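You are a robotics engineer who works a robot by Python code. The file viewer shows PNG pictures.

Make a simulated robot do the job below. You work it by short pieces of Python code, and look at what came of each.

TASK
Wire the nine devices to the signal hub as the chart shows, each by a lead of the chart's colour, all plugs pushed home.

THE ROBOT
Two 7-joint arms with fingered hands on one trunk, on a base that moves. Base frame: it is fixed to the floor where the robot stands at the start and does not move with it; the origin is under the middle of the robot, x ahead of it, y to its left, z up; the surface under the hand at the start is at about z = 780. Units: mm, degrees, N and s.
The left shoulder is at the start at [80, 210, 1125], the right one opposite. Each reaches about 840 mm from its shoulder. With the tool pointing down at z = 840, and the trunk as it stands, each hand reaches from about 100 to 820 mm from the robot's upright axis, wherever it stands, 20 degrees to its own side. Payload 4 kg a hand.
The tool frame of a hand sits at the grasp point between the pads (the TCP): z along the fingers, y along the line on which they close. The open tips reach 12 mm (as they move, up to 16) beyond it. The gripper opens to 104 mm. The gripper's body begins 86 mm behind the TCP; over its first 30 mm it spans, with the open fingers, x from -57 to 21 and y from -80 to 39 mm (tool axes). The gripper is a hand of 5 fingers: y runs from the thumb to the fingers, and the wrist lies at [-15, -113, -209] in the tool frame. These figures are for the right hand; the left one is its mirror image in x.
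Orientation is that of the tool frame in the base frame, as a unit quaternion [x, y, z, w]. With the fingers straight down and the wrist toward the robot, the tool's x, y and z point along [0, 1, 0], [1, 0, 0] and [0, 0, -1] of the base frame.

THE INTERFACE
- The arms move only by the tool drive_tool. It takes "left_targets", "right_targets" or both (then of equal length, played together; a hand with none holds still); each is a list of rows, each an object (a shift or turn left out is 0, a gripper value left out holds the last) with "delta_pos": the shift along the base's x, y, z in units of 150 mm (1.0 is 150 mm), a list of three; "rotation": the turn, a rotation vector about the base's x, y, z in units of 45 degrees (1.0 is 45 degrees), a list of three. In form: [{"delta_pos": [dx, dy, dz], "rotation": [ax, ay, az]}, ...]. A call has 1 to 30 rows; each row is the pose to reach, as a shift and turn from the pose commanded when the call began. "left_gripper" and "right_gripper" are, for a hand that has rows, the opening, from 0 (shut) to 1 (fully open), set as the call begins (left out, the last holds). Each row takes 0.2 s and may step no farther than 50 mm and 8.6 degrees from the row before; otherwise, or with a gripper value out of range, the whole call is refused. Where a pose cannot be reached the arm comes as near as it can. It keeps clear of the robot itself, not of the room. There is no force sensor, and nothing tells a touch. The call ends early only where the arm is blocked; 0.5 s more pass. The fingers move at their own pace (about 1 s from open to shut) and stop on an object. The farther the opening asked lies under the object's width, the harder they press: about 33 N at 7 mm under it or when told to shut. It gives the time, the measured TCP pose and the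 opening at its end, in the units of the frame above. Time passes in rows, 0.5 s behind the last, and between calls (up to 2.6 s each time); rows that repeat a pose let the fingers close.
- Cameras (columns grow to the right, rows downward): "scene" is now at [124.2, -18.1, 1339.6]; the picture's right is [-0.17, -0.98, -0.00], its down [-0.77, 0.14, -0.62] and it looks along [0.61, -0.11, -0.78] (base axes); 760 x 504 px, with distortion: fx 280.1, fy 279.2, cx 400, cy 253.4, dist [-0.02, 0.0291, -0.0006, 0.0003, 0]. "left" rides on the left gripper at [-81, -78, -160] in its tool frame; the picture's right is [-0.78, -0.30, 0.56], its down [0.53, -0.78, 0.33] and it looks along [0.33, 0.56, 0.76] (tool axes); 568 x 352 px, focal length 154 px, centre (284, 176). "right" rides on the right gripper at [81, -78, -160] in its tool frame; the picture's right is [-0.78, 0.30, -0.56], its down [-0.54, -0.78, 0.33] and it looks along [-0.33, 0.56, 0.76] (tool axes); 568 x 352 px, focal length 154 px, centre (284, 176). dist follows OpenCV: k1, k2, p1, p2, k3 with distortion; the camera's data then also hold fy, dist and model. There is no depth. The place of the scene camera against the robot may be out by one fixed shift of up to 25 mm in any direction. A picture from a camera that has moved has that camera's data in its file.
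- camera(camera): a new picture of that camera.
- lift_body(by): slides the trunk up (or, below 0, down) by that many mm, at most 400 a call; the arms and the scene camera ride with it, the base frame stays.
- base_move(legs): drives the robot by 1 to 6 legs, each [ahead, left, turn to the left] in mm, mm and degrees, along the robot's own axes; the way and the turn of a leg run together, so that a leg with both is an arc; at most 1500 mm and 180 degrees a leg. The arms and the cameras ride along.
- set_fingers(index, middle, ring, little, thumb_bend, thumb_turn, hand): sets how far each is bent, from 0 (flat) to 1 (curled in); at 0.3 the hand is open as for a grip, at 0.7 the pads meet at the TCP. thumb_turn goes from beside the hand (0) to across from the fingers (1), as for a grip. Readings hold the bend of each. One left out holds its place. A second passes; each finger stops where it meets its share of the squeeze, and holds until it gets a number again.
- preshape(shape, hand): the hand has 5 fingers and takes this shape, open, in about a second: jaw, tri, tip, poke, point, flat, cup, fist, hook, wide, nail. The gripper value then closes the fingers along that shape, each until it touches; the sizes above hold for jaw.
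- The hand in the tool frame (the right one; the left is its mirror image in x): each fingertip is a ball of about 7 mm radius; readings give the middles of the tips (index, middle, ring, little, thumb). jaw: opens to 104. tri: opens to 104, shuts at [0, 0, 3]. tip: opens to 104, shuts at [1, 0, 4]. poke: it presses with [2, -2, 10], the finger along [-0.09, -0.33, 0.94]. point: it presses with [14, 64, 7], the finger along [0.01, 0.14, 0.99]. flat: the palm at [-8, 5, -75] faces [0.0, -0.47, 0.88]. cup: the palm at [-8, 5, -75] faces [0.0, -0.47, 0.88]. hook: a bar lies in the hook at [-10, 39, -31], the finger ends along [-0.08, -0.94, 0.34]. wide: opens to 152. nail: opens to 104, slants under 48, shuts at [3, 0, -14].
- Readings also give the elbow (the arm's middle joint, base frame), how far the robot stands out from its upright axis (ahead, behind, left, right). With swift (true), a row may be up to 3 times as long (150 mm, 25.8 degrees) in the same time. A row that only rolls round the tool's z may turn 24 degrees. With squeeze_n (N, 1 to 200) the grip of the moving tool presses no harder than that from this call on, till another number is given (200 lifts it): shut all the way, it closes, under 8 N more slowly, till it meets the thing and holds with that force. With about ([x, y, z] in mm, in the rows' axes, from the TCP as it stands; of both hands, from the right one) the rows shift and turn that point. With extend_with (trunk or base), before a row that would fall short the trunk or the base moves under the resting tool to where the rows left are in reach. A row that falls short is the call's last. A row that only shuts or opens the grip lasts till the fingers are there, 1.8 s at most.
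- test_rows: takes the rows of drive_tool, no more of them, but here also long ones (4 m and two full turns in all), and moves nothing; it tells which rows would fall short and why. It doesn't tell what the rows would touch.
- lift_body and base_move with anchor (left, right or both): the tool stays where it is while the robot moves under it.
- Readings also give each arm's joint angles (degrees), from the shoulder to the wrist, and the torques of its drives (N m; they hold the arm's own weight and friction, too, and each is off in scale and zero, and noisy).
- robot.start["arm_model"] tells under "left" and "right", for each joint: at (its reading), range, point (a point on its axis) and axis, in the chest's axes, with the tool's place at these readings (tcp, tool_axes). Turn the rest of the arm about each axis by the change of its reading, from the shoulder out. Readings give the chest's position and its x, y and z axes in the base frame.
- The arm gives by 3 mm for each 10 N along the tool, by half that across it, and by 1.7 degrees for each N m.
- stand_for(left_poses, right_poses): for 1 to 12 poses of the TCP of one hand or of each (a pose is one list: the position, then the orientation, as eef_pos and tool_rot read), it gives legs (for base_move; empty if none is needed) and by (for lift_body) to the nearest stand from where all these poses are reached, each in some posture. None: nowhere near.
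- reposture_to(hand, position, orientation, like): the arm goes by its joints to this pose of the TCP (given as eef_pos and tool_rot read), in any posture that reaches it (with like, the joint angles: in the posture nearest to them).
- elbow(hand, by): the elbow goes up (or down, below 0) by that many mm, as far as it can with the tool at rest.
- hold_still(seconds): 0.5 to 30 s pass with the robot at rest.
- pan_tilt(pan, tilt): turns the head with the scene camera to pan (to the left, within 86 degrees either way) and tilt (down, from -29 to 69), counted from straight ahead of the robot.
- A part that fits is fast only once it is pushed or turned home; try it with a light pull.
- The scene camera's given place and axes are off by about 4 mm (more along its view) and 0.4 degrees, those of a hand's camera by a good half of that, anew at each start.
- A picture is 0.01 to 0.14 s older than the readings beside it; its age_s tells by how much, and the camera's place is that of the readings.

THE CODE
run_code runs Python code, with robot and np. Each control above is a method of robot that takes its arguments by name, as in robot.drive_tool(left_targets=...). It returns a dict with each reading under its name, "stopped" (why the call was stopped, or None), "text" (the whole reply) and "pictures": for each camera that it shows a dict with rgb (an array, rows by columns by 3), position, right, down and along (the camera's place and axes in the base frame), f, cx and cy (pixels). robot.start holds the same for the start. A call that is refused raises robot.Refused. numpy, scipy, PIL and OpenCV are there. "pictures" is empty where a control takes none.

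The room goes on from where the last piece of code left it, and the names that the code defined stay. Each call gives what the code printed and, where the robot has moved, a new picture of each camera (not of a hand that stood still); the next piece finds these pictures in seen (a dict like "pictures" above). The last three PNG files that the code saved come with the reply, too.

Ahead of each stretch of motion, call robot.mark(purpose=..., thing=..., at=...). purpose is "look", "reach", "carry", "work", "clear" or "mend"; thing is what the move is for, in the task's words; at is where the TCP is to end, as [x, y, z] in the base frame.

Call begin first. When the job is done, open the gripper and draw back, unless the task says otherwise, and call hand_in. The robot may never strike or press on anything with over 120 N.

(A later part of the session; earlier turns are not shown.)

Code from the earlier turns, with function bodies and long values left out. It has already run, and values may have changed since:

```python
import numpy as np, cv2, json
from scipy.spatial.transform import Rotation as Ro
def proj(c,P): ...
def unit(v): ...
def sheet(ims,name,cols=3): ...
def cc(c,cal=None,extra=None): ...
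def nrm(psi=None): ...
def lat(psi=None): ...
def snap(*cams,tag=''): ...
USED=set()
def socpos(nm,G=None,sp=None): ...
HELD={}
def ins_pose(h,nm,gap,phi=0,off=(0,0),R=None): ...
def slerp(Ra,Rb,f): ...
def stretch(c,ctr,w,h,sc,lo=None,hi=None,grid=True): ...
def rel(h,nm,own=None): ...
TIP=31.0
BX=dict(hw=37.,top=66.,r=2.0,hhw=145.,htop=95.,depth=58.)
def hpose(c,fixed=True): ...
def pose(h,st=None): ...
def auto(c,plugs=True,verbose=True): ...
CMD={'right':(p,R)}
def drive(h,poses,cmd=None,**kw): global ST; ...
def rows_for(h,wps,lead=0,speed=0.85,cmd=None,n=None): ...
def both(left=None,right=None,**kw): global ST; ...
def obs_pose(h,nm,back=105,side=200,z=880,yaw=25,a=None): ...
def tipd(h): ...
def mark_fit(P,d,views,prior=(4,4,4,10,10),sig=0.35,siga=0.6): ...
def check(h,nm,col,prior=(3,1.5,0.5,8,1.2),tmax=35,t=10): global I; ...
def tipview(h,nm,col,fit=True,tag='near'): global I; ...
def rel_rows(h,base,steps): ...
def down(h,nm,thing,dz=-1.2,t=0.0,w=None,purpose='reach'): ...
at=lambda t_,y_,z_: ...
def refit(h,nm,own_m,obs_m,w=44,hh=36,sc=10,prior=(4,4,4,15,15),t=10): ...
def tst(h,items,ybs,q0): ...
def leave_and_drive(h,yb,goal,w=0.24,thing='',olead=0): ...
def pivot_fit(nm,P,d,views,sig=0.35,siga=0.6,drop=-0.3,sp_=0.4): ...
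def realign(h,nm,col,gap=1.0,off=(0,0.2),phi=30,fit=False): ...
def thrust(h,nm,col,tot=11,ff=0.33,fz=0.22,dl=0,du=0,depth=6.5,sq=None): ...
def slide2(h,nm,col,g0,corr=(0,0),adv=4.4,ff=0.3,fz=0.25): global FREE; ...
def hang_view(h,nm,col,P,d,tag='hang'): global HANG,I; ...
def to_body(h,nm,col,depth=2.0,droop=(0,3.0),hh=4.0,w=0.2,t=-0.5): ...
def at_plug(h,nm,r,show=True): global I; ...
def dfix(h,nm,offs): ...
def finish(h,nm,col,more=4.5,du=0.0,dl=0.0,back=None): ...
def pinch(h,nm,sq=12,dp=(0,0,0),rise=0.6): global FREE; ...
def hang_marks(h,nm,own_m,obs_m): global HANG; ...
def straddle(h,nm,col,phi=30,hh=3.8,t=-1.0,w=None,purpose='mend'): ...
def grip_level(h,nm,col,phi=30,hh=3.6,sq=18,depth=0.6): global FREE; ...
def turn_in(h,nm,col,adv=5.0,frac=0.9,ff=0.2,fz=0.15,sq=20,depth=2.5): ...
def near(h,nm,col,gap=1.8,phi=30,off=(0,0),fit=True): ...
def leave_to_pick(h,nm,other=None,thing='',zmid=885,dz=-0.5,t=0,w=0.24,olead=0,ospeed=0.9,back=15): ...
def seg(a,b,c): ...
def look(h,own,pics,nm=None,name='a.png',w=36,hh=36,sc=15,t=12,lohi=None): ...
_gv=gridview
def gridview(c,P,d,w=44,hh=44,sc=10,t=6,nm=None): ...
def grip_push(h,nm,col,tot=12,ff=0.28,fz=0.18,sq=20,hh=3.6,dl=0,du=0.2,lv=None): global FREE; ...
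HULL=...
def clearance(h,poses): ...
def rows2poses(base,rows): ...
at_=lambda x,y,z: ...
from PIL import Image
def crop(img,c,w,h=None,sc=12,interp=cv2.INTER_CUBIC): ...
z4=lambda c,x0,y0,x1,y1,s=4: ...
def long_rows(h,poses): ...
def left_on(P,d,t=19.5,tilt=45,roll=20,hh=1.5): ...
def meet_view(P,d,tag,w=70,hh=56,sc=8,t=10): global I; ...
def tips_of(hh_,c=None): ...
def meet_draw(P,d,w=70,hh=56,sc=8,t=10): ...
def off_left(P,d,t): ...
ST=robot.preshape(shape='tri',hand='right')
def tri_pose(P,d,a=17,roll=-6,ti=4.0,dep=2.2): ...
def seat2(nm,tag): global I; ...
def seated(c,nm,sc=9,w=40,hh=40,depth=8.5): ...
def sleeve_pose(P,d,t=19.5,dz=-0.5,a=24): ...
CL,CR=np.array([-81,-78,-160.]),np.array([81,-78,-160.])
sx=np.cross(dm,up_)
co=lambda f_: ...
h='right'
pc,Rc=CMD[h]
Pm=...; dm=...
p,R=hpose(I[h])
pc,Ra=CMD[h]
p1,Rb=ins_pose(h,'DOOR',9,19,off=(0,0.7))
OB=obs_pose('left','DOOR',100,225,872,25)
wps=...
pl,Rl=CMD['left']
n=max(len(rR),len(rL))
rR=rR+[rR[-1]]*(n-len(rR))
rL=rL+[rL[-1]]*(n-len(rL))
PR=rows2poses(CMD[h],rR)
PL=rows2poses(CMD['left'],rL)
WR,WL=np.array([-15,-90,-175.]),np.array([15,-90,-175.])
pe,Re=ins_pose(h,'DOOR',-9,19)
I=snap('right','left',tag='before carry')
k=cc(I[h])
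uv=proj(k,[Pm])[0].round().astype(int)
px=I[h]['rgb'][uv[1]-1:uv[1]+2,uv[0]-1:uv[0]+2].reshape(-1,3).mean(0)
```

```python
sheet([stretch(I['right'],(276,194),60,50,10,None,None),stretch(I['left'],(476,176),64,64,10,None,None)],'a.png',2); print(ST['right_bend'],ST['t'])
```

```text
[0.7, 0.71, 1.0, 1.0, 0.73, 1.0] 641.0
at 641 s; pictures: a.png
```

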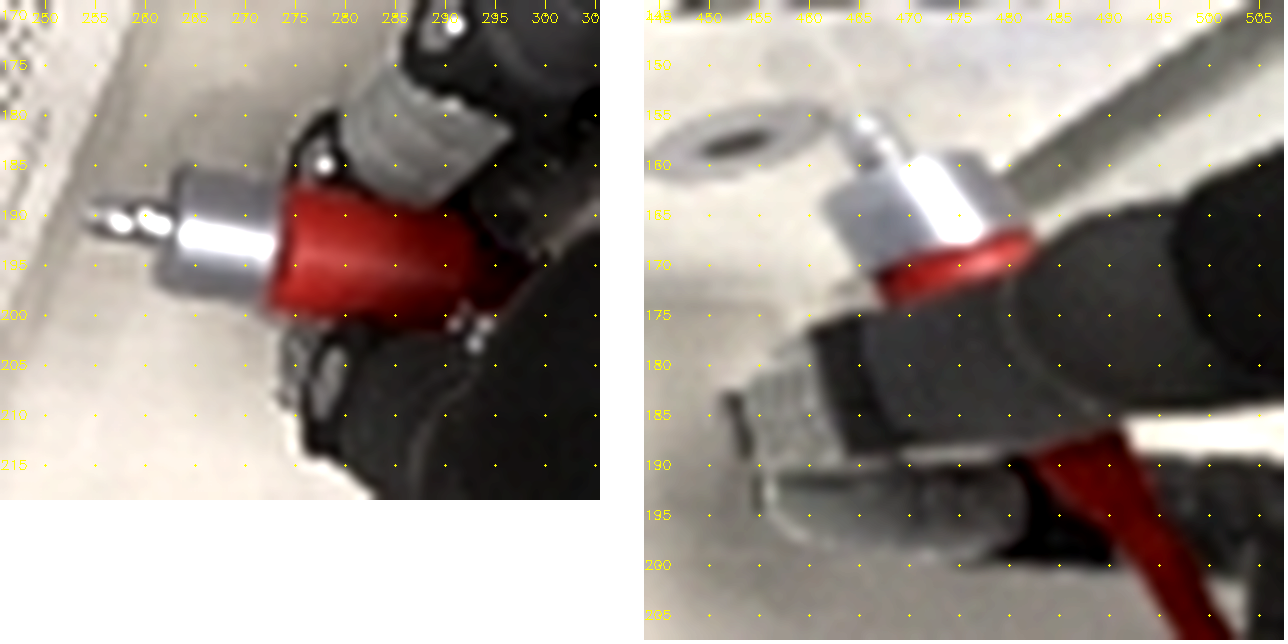

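```python
p,R=hpose(I[h]); HELD[h]=(HELD[h][0]+[3,0,-18],HELD[h][1])
refit(h,'DOOR',[(30,(254.8,190.0)),(22.5,(262.4,191.3),1),(16.5,(267.6,192.3)),(10.5,(273.2,193.2),1),(-5,(287.5,195.3))],[(30,(465,156)),(22.5,(469.3,162.3),1),(16.5,(472,166)),(10.5,(474.8,170.3)),(-12,(487.5,189.5)),(-20,(492.3,195.7))],w=56,hh=56,sc=9,prior=(8,8,12,20,20),t=6)
```

```text
res [ 0.04 -0.01  0.32 -0.15 -0.13  0.15  0.11 -0.03 -0.02 -0.49  0.13  0.03 -0.28  0.2 ]
HELD [ 11.57   2.11 -17.49] [ 92.36 -27.96  26.21]
DOOR tip along,left,up [-12.22   2.68  21.01] body [-42.06  -4.03  15.96] yaw 12.5 pitch 9.4
at 641 s; pictures: a.png
```

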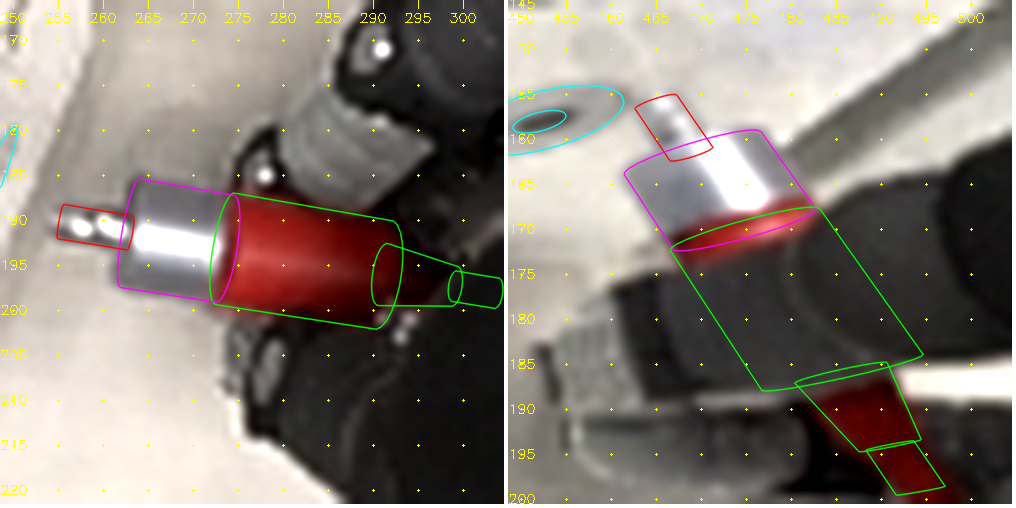

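```python
for phi in(12,19,26):
    pa,Ra_=ins_pose(h,'DOOR',4,phi); pe,Re=ins_pose(h,'DOOR',-10,phi)
    print(phi,pa.round(),clearance(h,[(pa,Ra_),(pe,Re)]),'cam',(pe+Re@CR).round(),'turn',np.degrees(np.linalg.norm(Ro.from_matrix(Ra_@pose(h)[1].T).as_rotvec())).round(),'wrist',(pe+Re@[-15,-113,-209]).round(),'Lcam',cc(I['left'])['position'].round(),robot.test_rows(right_targets=long_rows(h,[(pa,Ra_),(pe+nrm()*6,Re)]))['text'][:25])
print(BX)
```

```text
12 [ 639. -269.  808.] [23, 9] cam [ 710. -247.  993.] turn 17.0 wrist [ 622. -183. 1027.] Lcam [ 530.  -86. 1048.] every row is in reach
rig
19 [ 639. -267.  809.] [23, 9] cam [ 708. -267.  996.] turn 16.0 wrist [ 620. -208. 1037.] Lcam [ 530.  -86. 1048.] every row is in reach
rig
26 [ 639. -265.  810.] [23, 9] cam [ 707. -288.  997.] turn 18.0 wrist [ 618. -235. 1043.] Lcam [ 530.  -86. 1048.] every row is in reach
rig
{'hw': np.float64(37.0014630705166), 'top': np.float64(68.41461652916067), 'r': np.float64(2.067438126325484), 'hhw': np.float64(134.40152226372757), 'htop': np.float64(87.3475272642529), 'depth': 58.0}
at 641 s; pictures: scene
```

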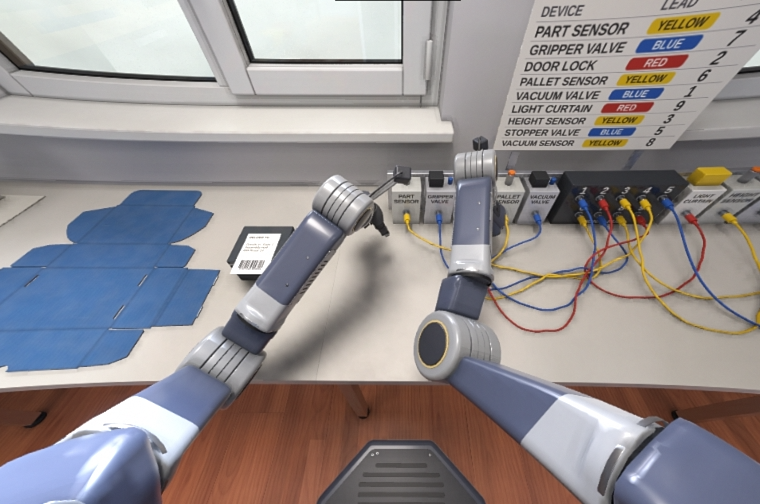

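```python
CMD[h]=pose(h); p,R=hpose(I[h]); pc,Rc=CMD[h]; p1,R1=ins_pose(h,'DOOR',4.5,22,off=(0,0.1)); base=pc-p; Rn=R1@R.T@Rc
rows=rows_for(h,[(p1+base,Rn)],speed=0.5,cmd=CMD[h]); print(len(rows),clearance(h,rows2poses(CMD[h],rows)))
robot.mark(purpose='work',thing='plug into DOOR LOCK',at=ins_pose(h,'DOOR',-8.5,22)[0].round(1).tolist()); USED.add('DOOR')
FREE=both(right=rows); CMD[h]=(p1+base,Rn); tipview(h,'DOOR','r',fit=False); print(ST['right_fingertips'],ST['right_joint angles'])
look(h,I[h],[I[h],I['left']],'DOOR',w=50,hh=46,sc=10,t=14)
```

```text
7 [35, 33, 31, 28, 26, 24, 23]
rows 7 t 642.8 None right [641.8, -267.8, 811.1] w 0.6 q [-23.  67.  45.  40. -58. -93. 107.] el [ 311. -166.  993.]
hand: DOOR tip along,left,up [-3.79  0.79  2.23] yaw -0.2 pitch 0.2
[[9.0, 5.8, 2.5], [-9.7, 3.1, 2.0], [-26.3, -5.4, -65.8], [-37.3, -6.1, -70.3], [0.9, -2.9, 1.3]] [-23.0, 67.0, 44.9, 40.4, -57.9, -93.0, 106.6]
at 643 s; pictures: scene, right, a.png
```

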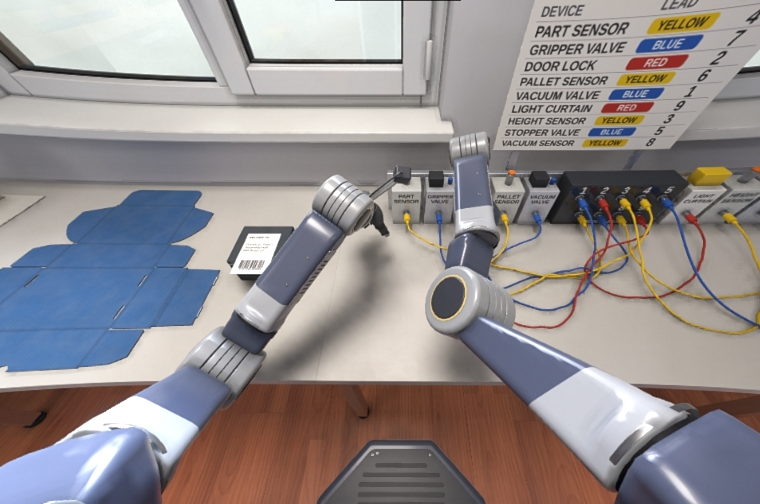

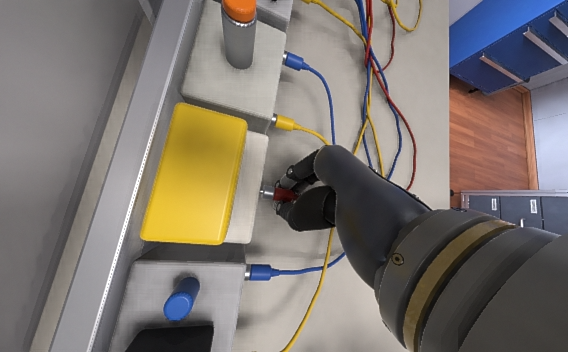

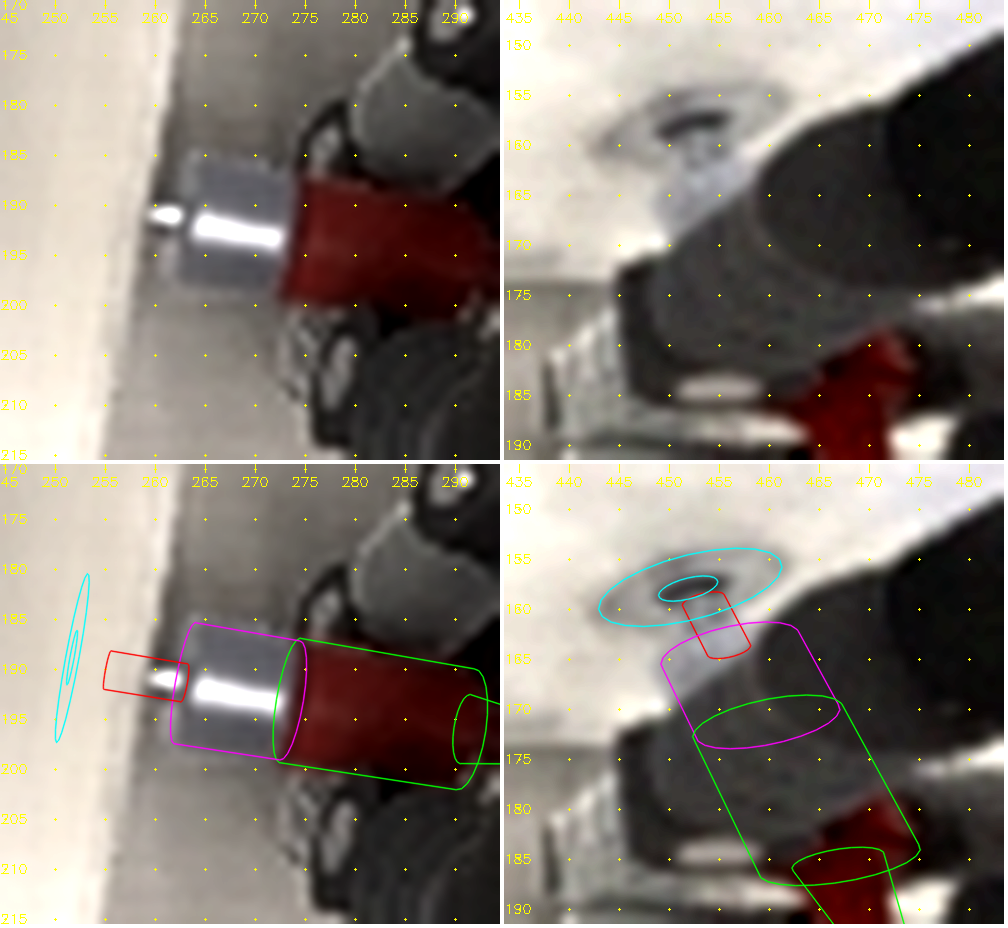

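```python
dfix(h,'DOOR',[(29,-1.5),(20,-1.3),(-10,-0.5)]); look(h,I[h],[I[h],I['left']],'DOOR',w=34,hh=34,sc=14,t=22)
```

```text
depth [1.21 2.23] res [-0.03 -0.03  0.04] P [ 11.1    2.66 -16.51] d [ 91.73 -26.4   29.83]
DOOR tip along,left,up [-4.14  0.74 -0.17] yaw -0.2 pitch -2.1
at 643 s; pictures: a.png
```

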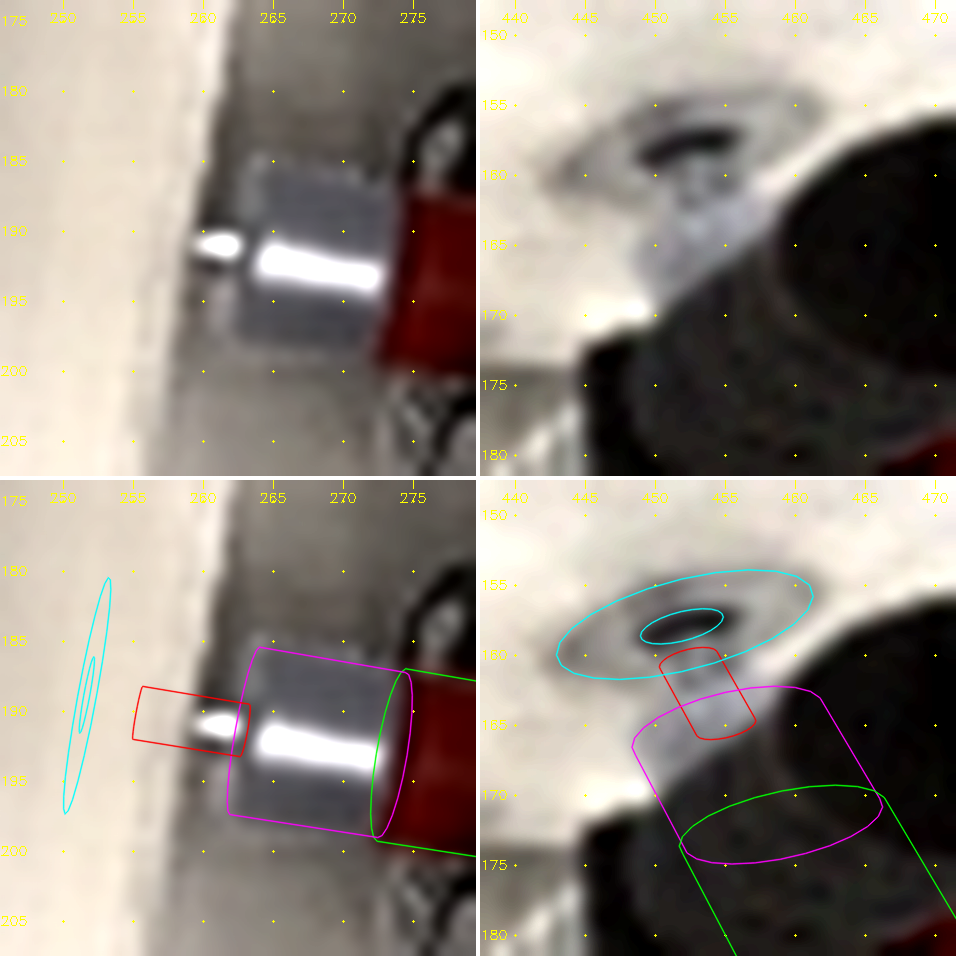

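```python
FREE=ST; g0=3.5; c0,c1=-0.6,0.2
drive(h,rel_rows(h,CMD[h],[(g0-1.2,c0,c1),(g0+0.8,c0,c1),(g0+2.6,c0+0.1,c1),(g0+4.4,c0+0.3,c1)]),cmd=CMD[h]); print(ST['right_fingertips'])
I=snap('right','left',tag='enter DOOR')
for c in I.values(): auto(c,verbose=False)
rel(h,'DOOR',I[h]); look(h,I[h],[I[h],I['left']],'DOOR',w=50,hh=46,sc=10,t=8)
```

```text
right t 643.9 None w 0.3 tips [9.0, 5.8, 2.5] [-0.3, -0.7, 1.2] F [ 2.83 -0.55 -0.01]
[[9.0, 5.8, 2.5], [-9.7, 3.1, 2.0], [-26.3, -5.4, -65.8], [-37.3, -6.1, -70.3], [-0.3, -0.7, 1.2]]
DOOR tip along,left,up [ 2.47 -0.03 -1.12] yaw -0.2 pitch -2.1
at 644 s; pictures: scene, right, a.png
```

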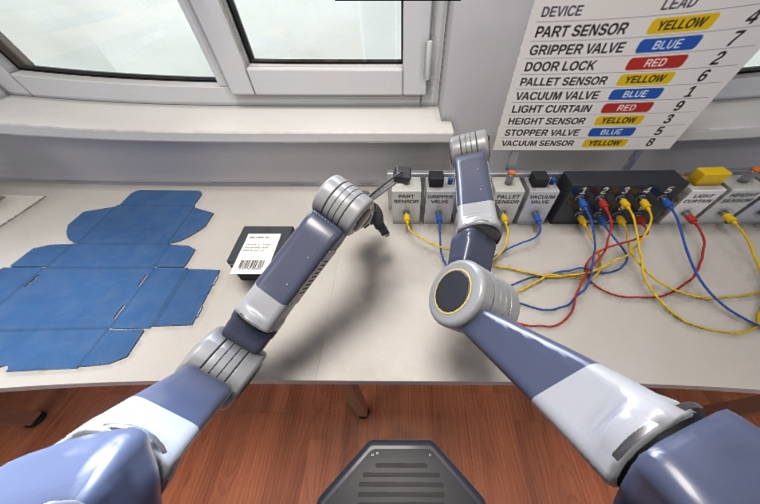

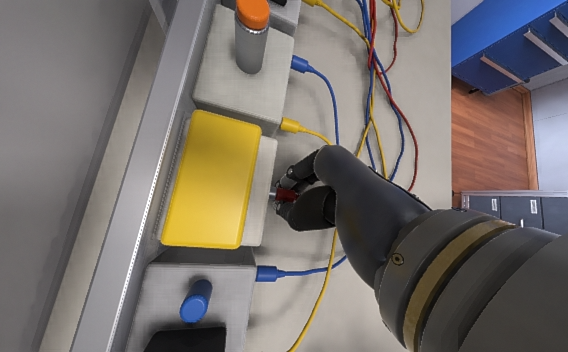

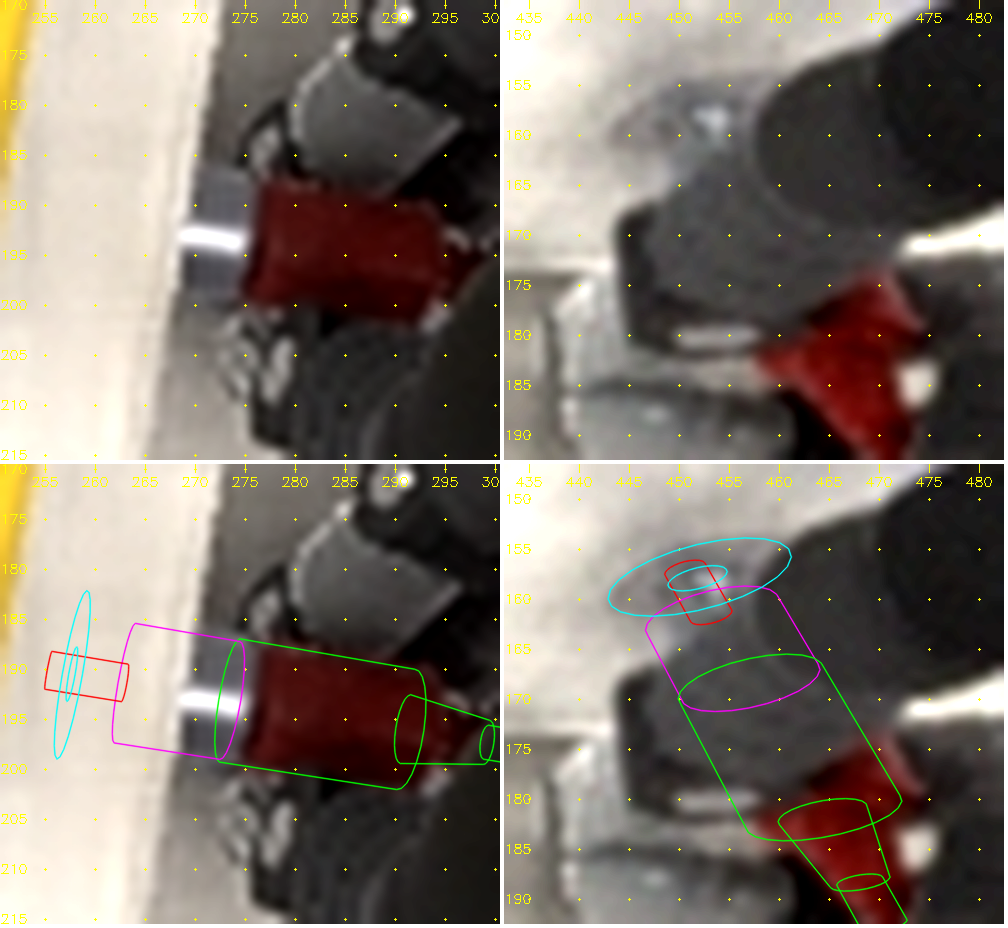

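```python
drive(h,rel_rows(h,CMD[h],[(0,0,0.5),(1.2,0.1,0.8),(2.6,0.25,0.9),(3.8,0.4,1.0)]),cmd=CMD[h],right_gripper=0.0,squeeze_n=30); print(ST['right_fingertips'])
I=snap('right','left',tag='enter DOOR')
for c in I.values(): auto(c,verbose=False)
rel(h,'DOOR',I[h]); look(h,I[h],[I[h],I['left']],'DOOR',w=50,hh=46,sc=10,t=8)
```

```text
right t 645.0 None w 0.0 tips [10.4, 4.4, 3.1] [0.5, 1.5, -1.1] F [6.22 0.45 2.31]
[[10.4, 4.4, 3.1], [-9.6, -0.9, 0.0], [-26.3, -5.4, -65.8], [-37.3, -6.1, -70.3], [0.5, 1.5, -1.1]]
DOOR tip along,left,up [ 5.05  1.45 -1.5 ] yaw -0.4 pitch -2.3
at 645 s; pictures: scene, a.png
```

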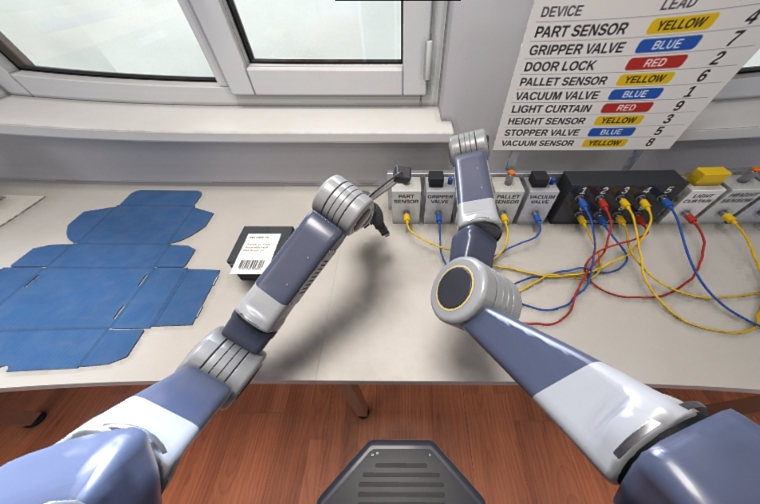

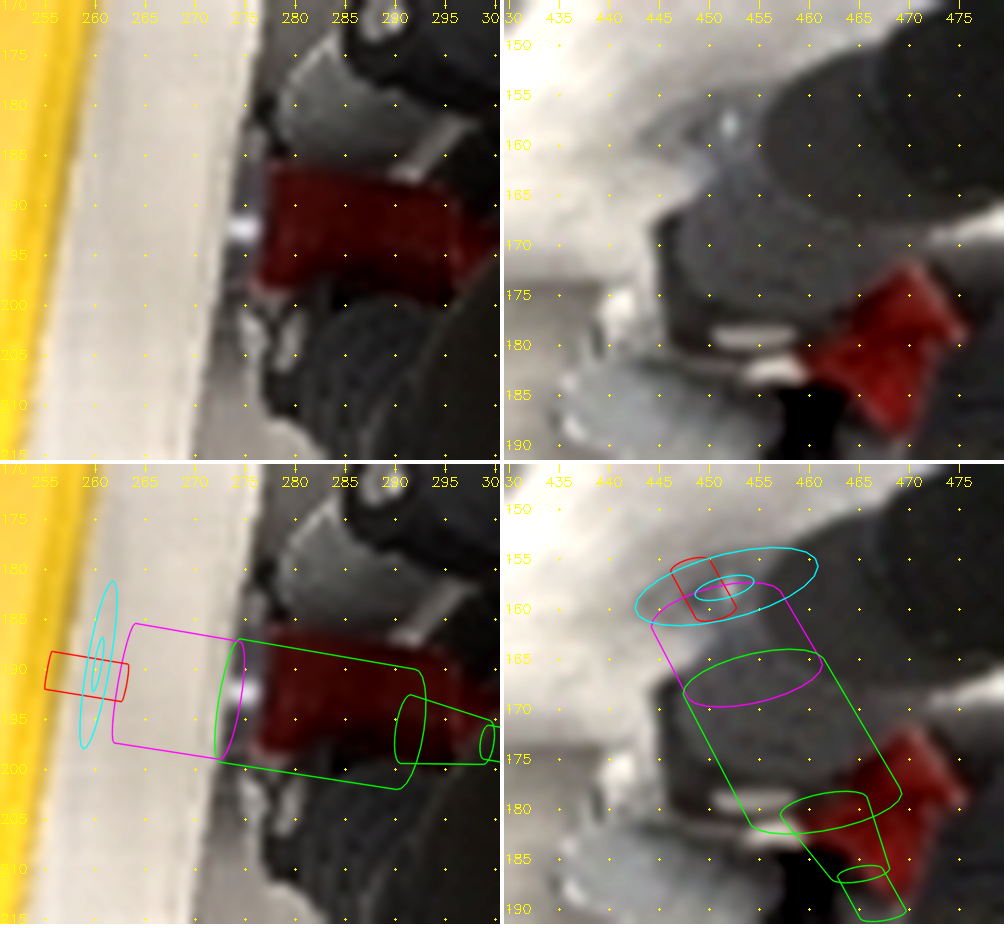

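```python
p,R=hpose(I[h]); HANG=(p+R@HELD[h][0],R@HELD[h][1])
hang_marks(h,'DOOR',[(14,(274.7,192.2)),(10.5,(277,192.3),1),(0,(286.3,193.0)),(-10.5,(295.8,194.2),1)],[(-10.5,(467.7,180.8),1)])
sheet([stretch(I['right'],(284,194),50,44,10,None,None),stretch(I['left'],(464,178),56,60,9,None,None)]+[_gv(I[c],*HANG,w=w_,hh=h_,sc=s_,t=0,nm='DOOR')[1] for c,w_,h_,s_ in(('right',50,44,10),('left',56,60,9))],'a.png',2); print(R.T@(HANG[0]-p),R.T@HANG[1])
```

```text
res [-0.46 -0.27  0.21  0.19  0.17 -0.17 -0.02 -0.07] x [ 1.23  2.21 -4.31  0.43 -0.02]
DOOR tip along,left,up [ 1.23  0.47 -0.46] body [-29.55  -0.52   3.13] yaw 1.8 pitch -6.6
plug centre from the balls: along -0.3, pinch axis 4.7, depth h 25.7
[  9.03   4.37 -21.2 ] [ 0.89 -0.27  0.38]
at 645 s; pictures: a.png
```

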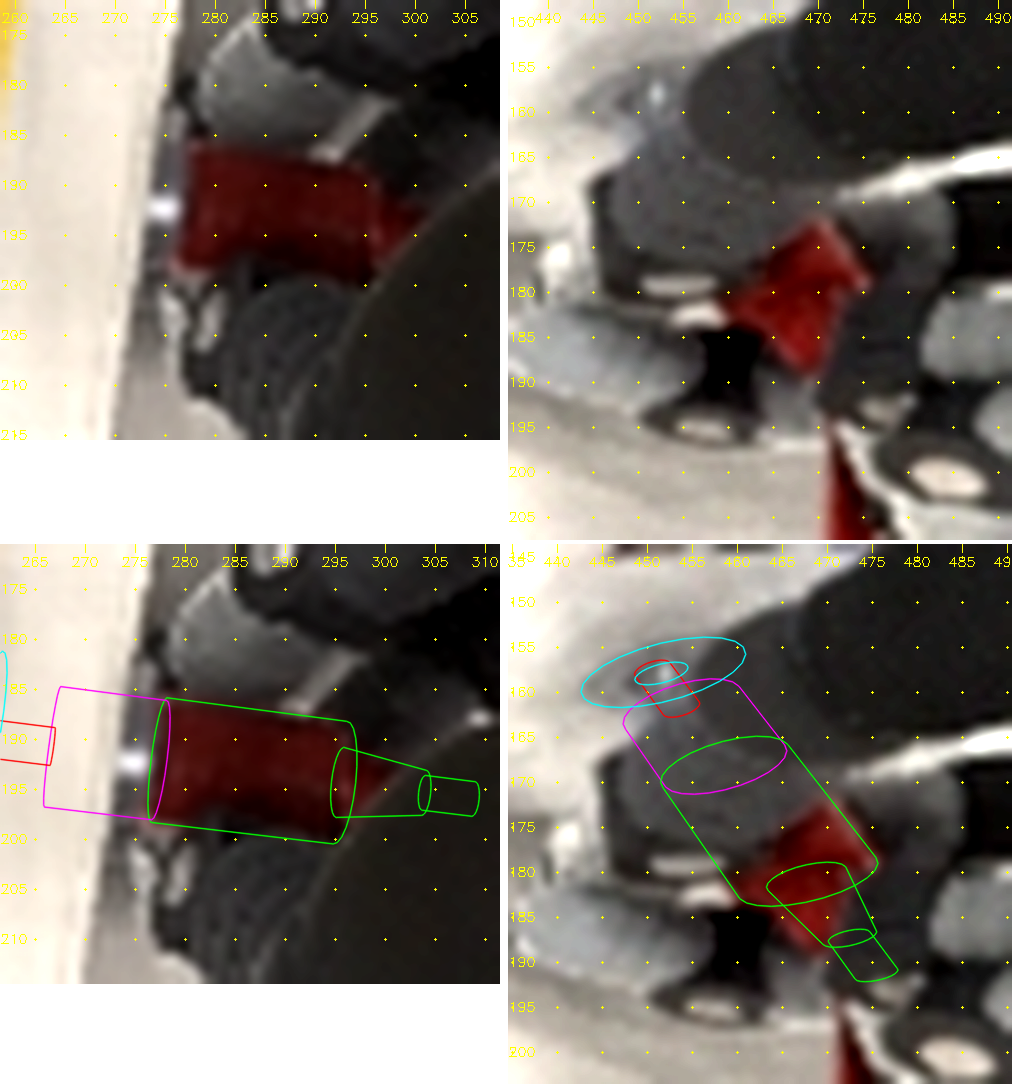

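```python
HELD[h]=(R.T@(HANG[0]-p),R.T@HANG[1])
drive(h,rel_rows(h,CMD[h],[(0.2,0.2,-1.5),(0.8,0.4,-3.2),(2.2,0.5,-3.9),(3.2,0.6,-4.0)]),cmd=CMD[h]); print(ST['right_fingertips'])
def door_view(tag,P=None,d=None):
    global I
    I=snap('right','left',tag=tag)
    for c in I.values(): auto(c,verbose=False)
    rel(h,'DOOR',I[h]); p,R=hpose(I[h])
    if P is None: P,d=p+R@HELD[h][0],R@HELD[h][1]
    g=[_gv(I[c],P,d,w=w_,hh=h_,sc=s_,t=4,nm='DOOR') for c,w_,h_,s_ in(('right',50,50,10),('left',56,56,9))]; sheet([g[0][0],g[1][0],g[0][1],g[1][1]],'a.png',2)
door_view('level DOOR')
```

```text
right t 646.0 None w 0.0 tips [10.4, 4.4, 3.1] [1.1, 3.8, -1.0] F [7.67 0.14 1.9 ]
[[10.4, 4.4, 3.1], [-9.6, -0.9, 0.0], [-26.3, -5.4, -65.8], [-37.3, -6.1, -70.3], [1.1, 3.8, -1.0]]
DOOR tip along,left,up [ 4.02  1.45 -5.2 ] yaw 1.9 pitch -6.5
at 646 s; pictures: scene, right, a.png
```

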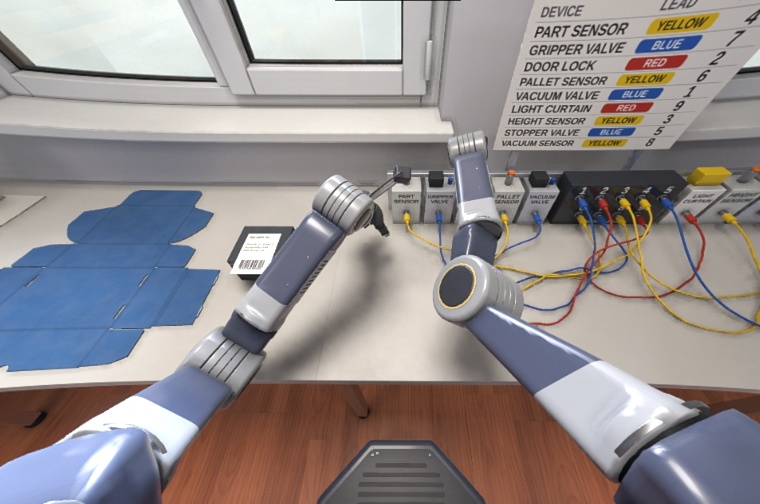

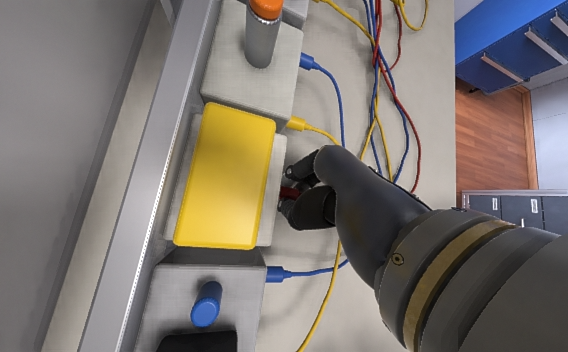

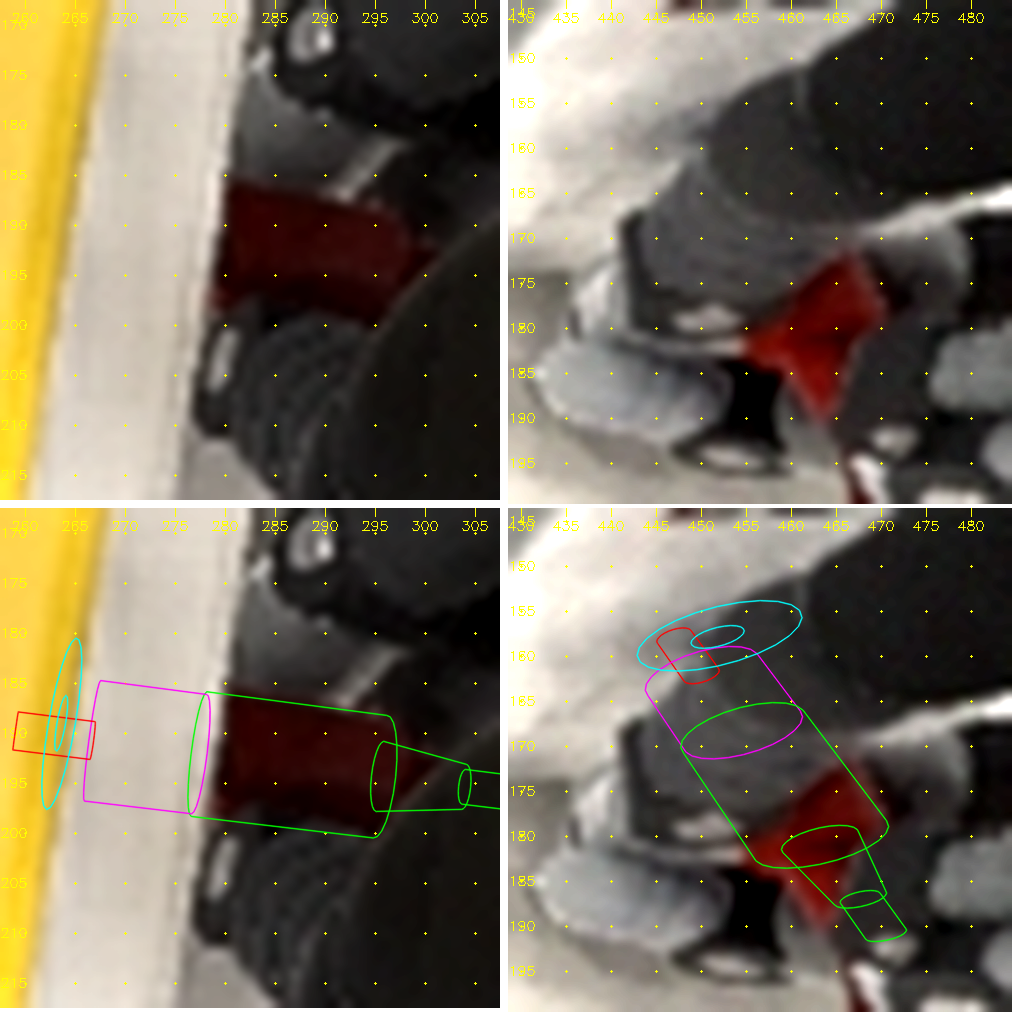

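```python
ps=rel_rows(h,CMD[h],[(1.5,0.15,0.15),(3.4,0.35,0.3),(5.2,0.5,0.45),(6.2,0.6,0.5)])
p,R=hpose(I[h]); X=p+nrm()*6+HULL@R.T-socpos('DOOR'); o=np.argsort(-(X@nrm()))[:6]; print([(HULL[i].tolist(),np.round([X[i]@nrm(),X[i]@lat(),X[i][2]]).tolist()) for i in o])
drive(h,ps,cmd=CMD[h]); print(ST['right_fingertips'],ST['right_joint angles']); door_view('push DOOR',socpos('DOOR')-nrm()*(TIP-8.5),nrm())
```

```text
[([100.0, -78.0, -160.0], [50.0, -0.0, 170.0]), ([81.0, -78.0, -135.0], [39.0, 14.0, 144.0]), ([20.0, -45.0, -50.0], [-4.0, 32.0, 45.0]), ([8.0, -28.0, 8.0], [-5.0, 38.0, -17.0]), ([21.0, -80.0, -100.0], [-7.0, 48.0, 103.0]), ([8.0, 28.0, 8.0], [-21.0, -11.0, -37.0])]
right t 647.0 None w 0.0 tips [10.4, 4.4, 3.1] [0.4, 4.1, -0.8] F [ 9.96 -0.51  3.65]
[[10.4, 4.4, 3.1], [-9.6, -0.9, 0.0], [-26.3, -5.4, -65.8], [-37.3, -6.1, -70.3], [0.4, 4.1, -0.8]] [-19.0, 70.8, 44.0, 29.7, -58.2, -90.2, 111.0]
DOOR tip along,left,up [ 9.45  2.48 -5.15] yaw 1.9 pitch -6.8
at 647 s; pictures: scene, right, a.png
```

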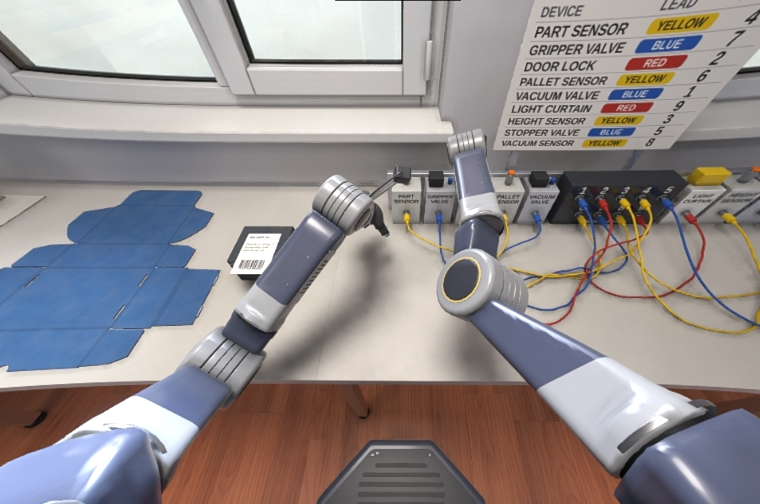

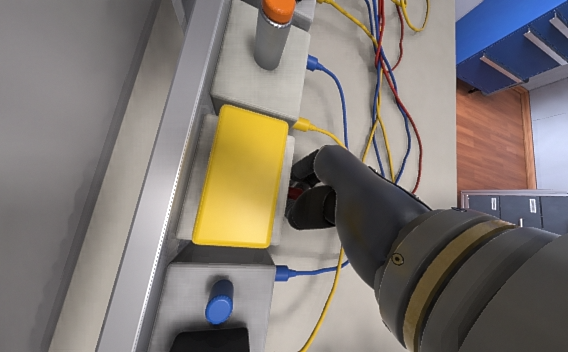

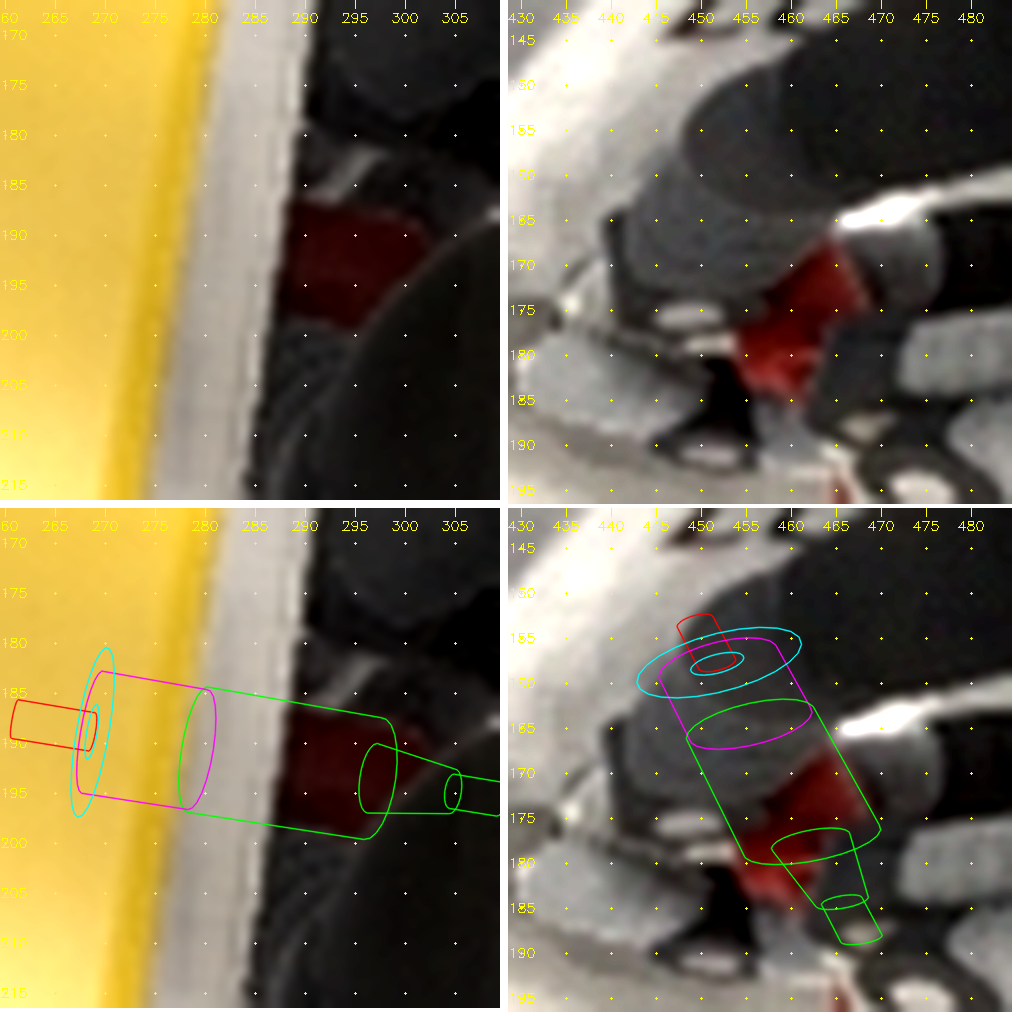

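```python
drive(h,rel_rows(h,CMD[h],[(1.8,-0.5,0.2),(3.6,-0.6,0.3),(3.6,-0.6,0.3)]),cmd=CMD[h]); print(ST['right_fingertips']); door_view('press DOOR',socpos('DOOR')-nrm()*(TIP-8.5),nrm())
```

```text
right t 647.6 None w 0.0 tips [10.0, 3.7, 3.2] [0.4, 4.1, -0.8] F [ 8.15 -1.23  4.12]
[[10.0, 3.7, 3.2], [-9.6, -0.9, 0.0], [-25.3, -5.1, -65.1], [-37.3, -6.1, -70.3], [0.4, 4.1, -0.8]]
DOOR tip along,left,up [13.64  1.94 -5.51] yaw 1.9 pitch -6.6
at 648 s; pictures: scene, right, a.png
```

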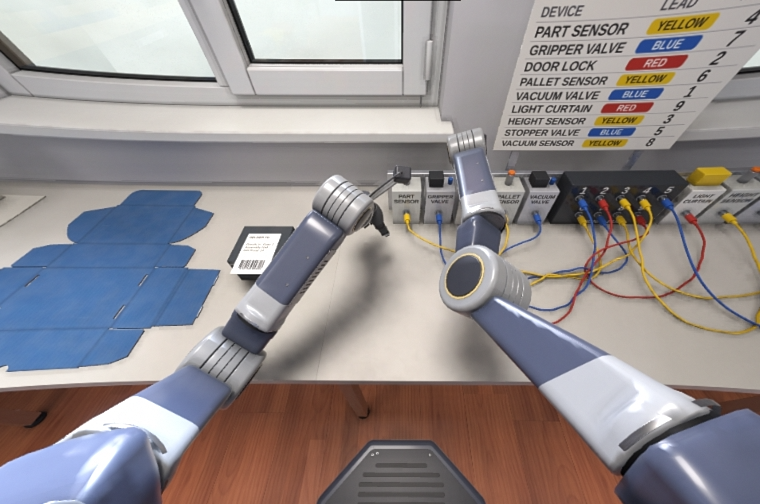

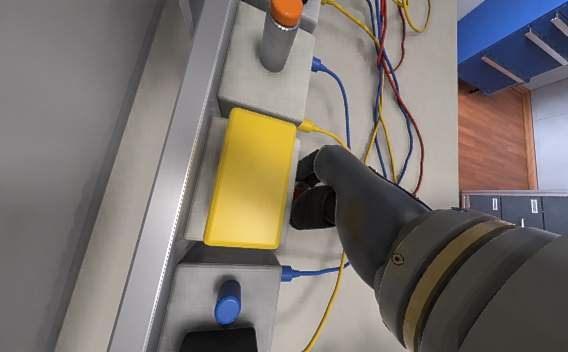

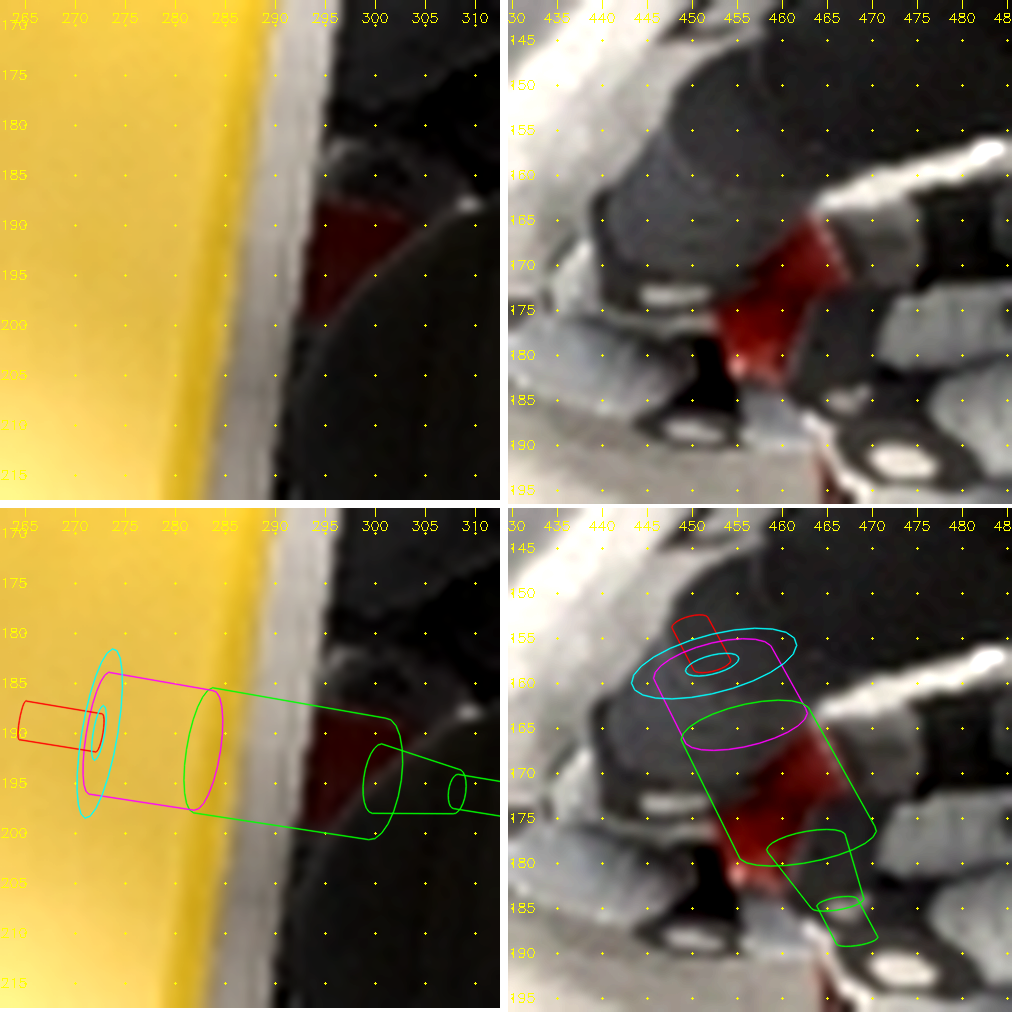

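```python
p,R=hpose(I[h]); pc,Rc=CMD[h]; Pd=socpos('DOOR')-nrm()*(TIP-5.5)+[0,0,-0.8]; dd=nrm()
pt,Rt,vt=tri_pose(Pd,dd,a=20,roll=21,ti=3.5,dep=1.6); q0=R.T@(Pd-p); q1=Rt.T@(Pd-pt); print(q0,q1,pc-p)
# the commanded pose stands about 2.3 mm ahead of the true one under the 8 N load
load=nrm()*2.3+[0,0,0.5]; base=pc-p-load; print('base',base)
ps=[(pc-load*1.6,Rc),(pc-load*2.2,Rc)]
for f in(.12,.35,.62,.85,1,1):
    Rf=slerp(R,Rt,f); qf=q0+(q1-q0)*f+np.array([3,0,1.])*(1-f); ps.append((Pd-Rf@qf+base,Rf@R.T@Rc))
print(clearance(h,ps)); robot.mark(purpose='work',thing='new grip on the plug in DOOR LOCK',at=pt.round(1).tolist())
drive(h,ps,cmd=CMD[h],right_gripper=0.3); FREE=ST; print(ST['right_fingertips']); door_view('hang DOOR',socpos('DOOR')-nrm()*(TIP-8.5),nrm())
```

```text
[  1.84   7.14 -24.76] [ 5.86 -0.4   1.5 ] [ 2.13 -2.75  2.17]
base [-0.17 -2.6   1.67]
[2, 3, 6, 10, 15, 19, 21, 21]
right t 649.4 None w 32.1 tips [9.1, 22.7, 4.4] [-0.2, -23.6, 3.2] F [ 1.34 -0.39 -1.7 ]
[[9.1, 22.7, 4.4], [-9.5, 22.6, 3.2], [-25.1, -7.0, -54.8], [-36.2, -8.3, -62.1], [-0.2, -23.6, 3.2]]
DOOR tip along,left,up [-0.6  -5.44 22.02] yaw 15.7 pitch 2.9
at 649 s; pictures: scene, right, a.png
```

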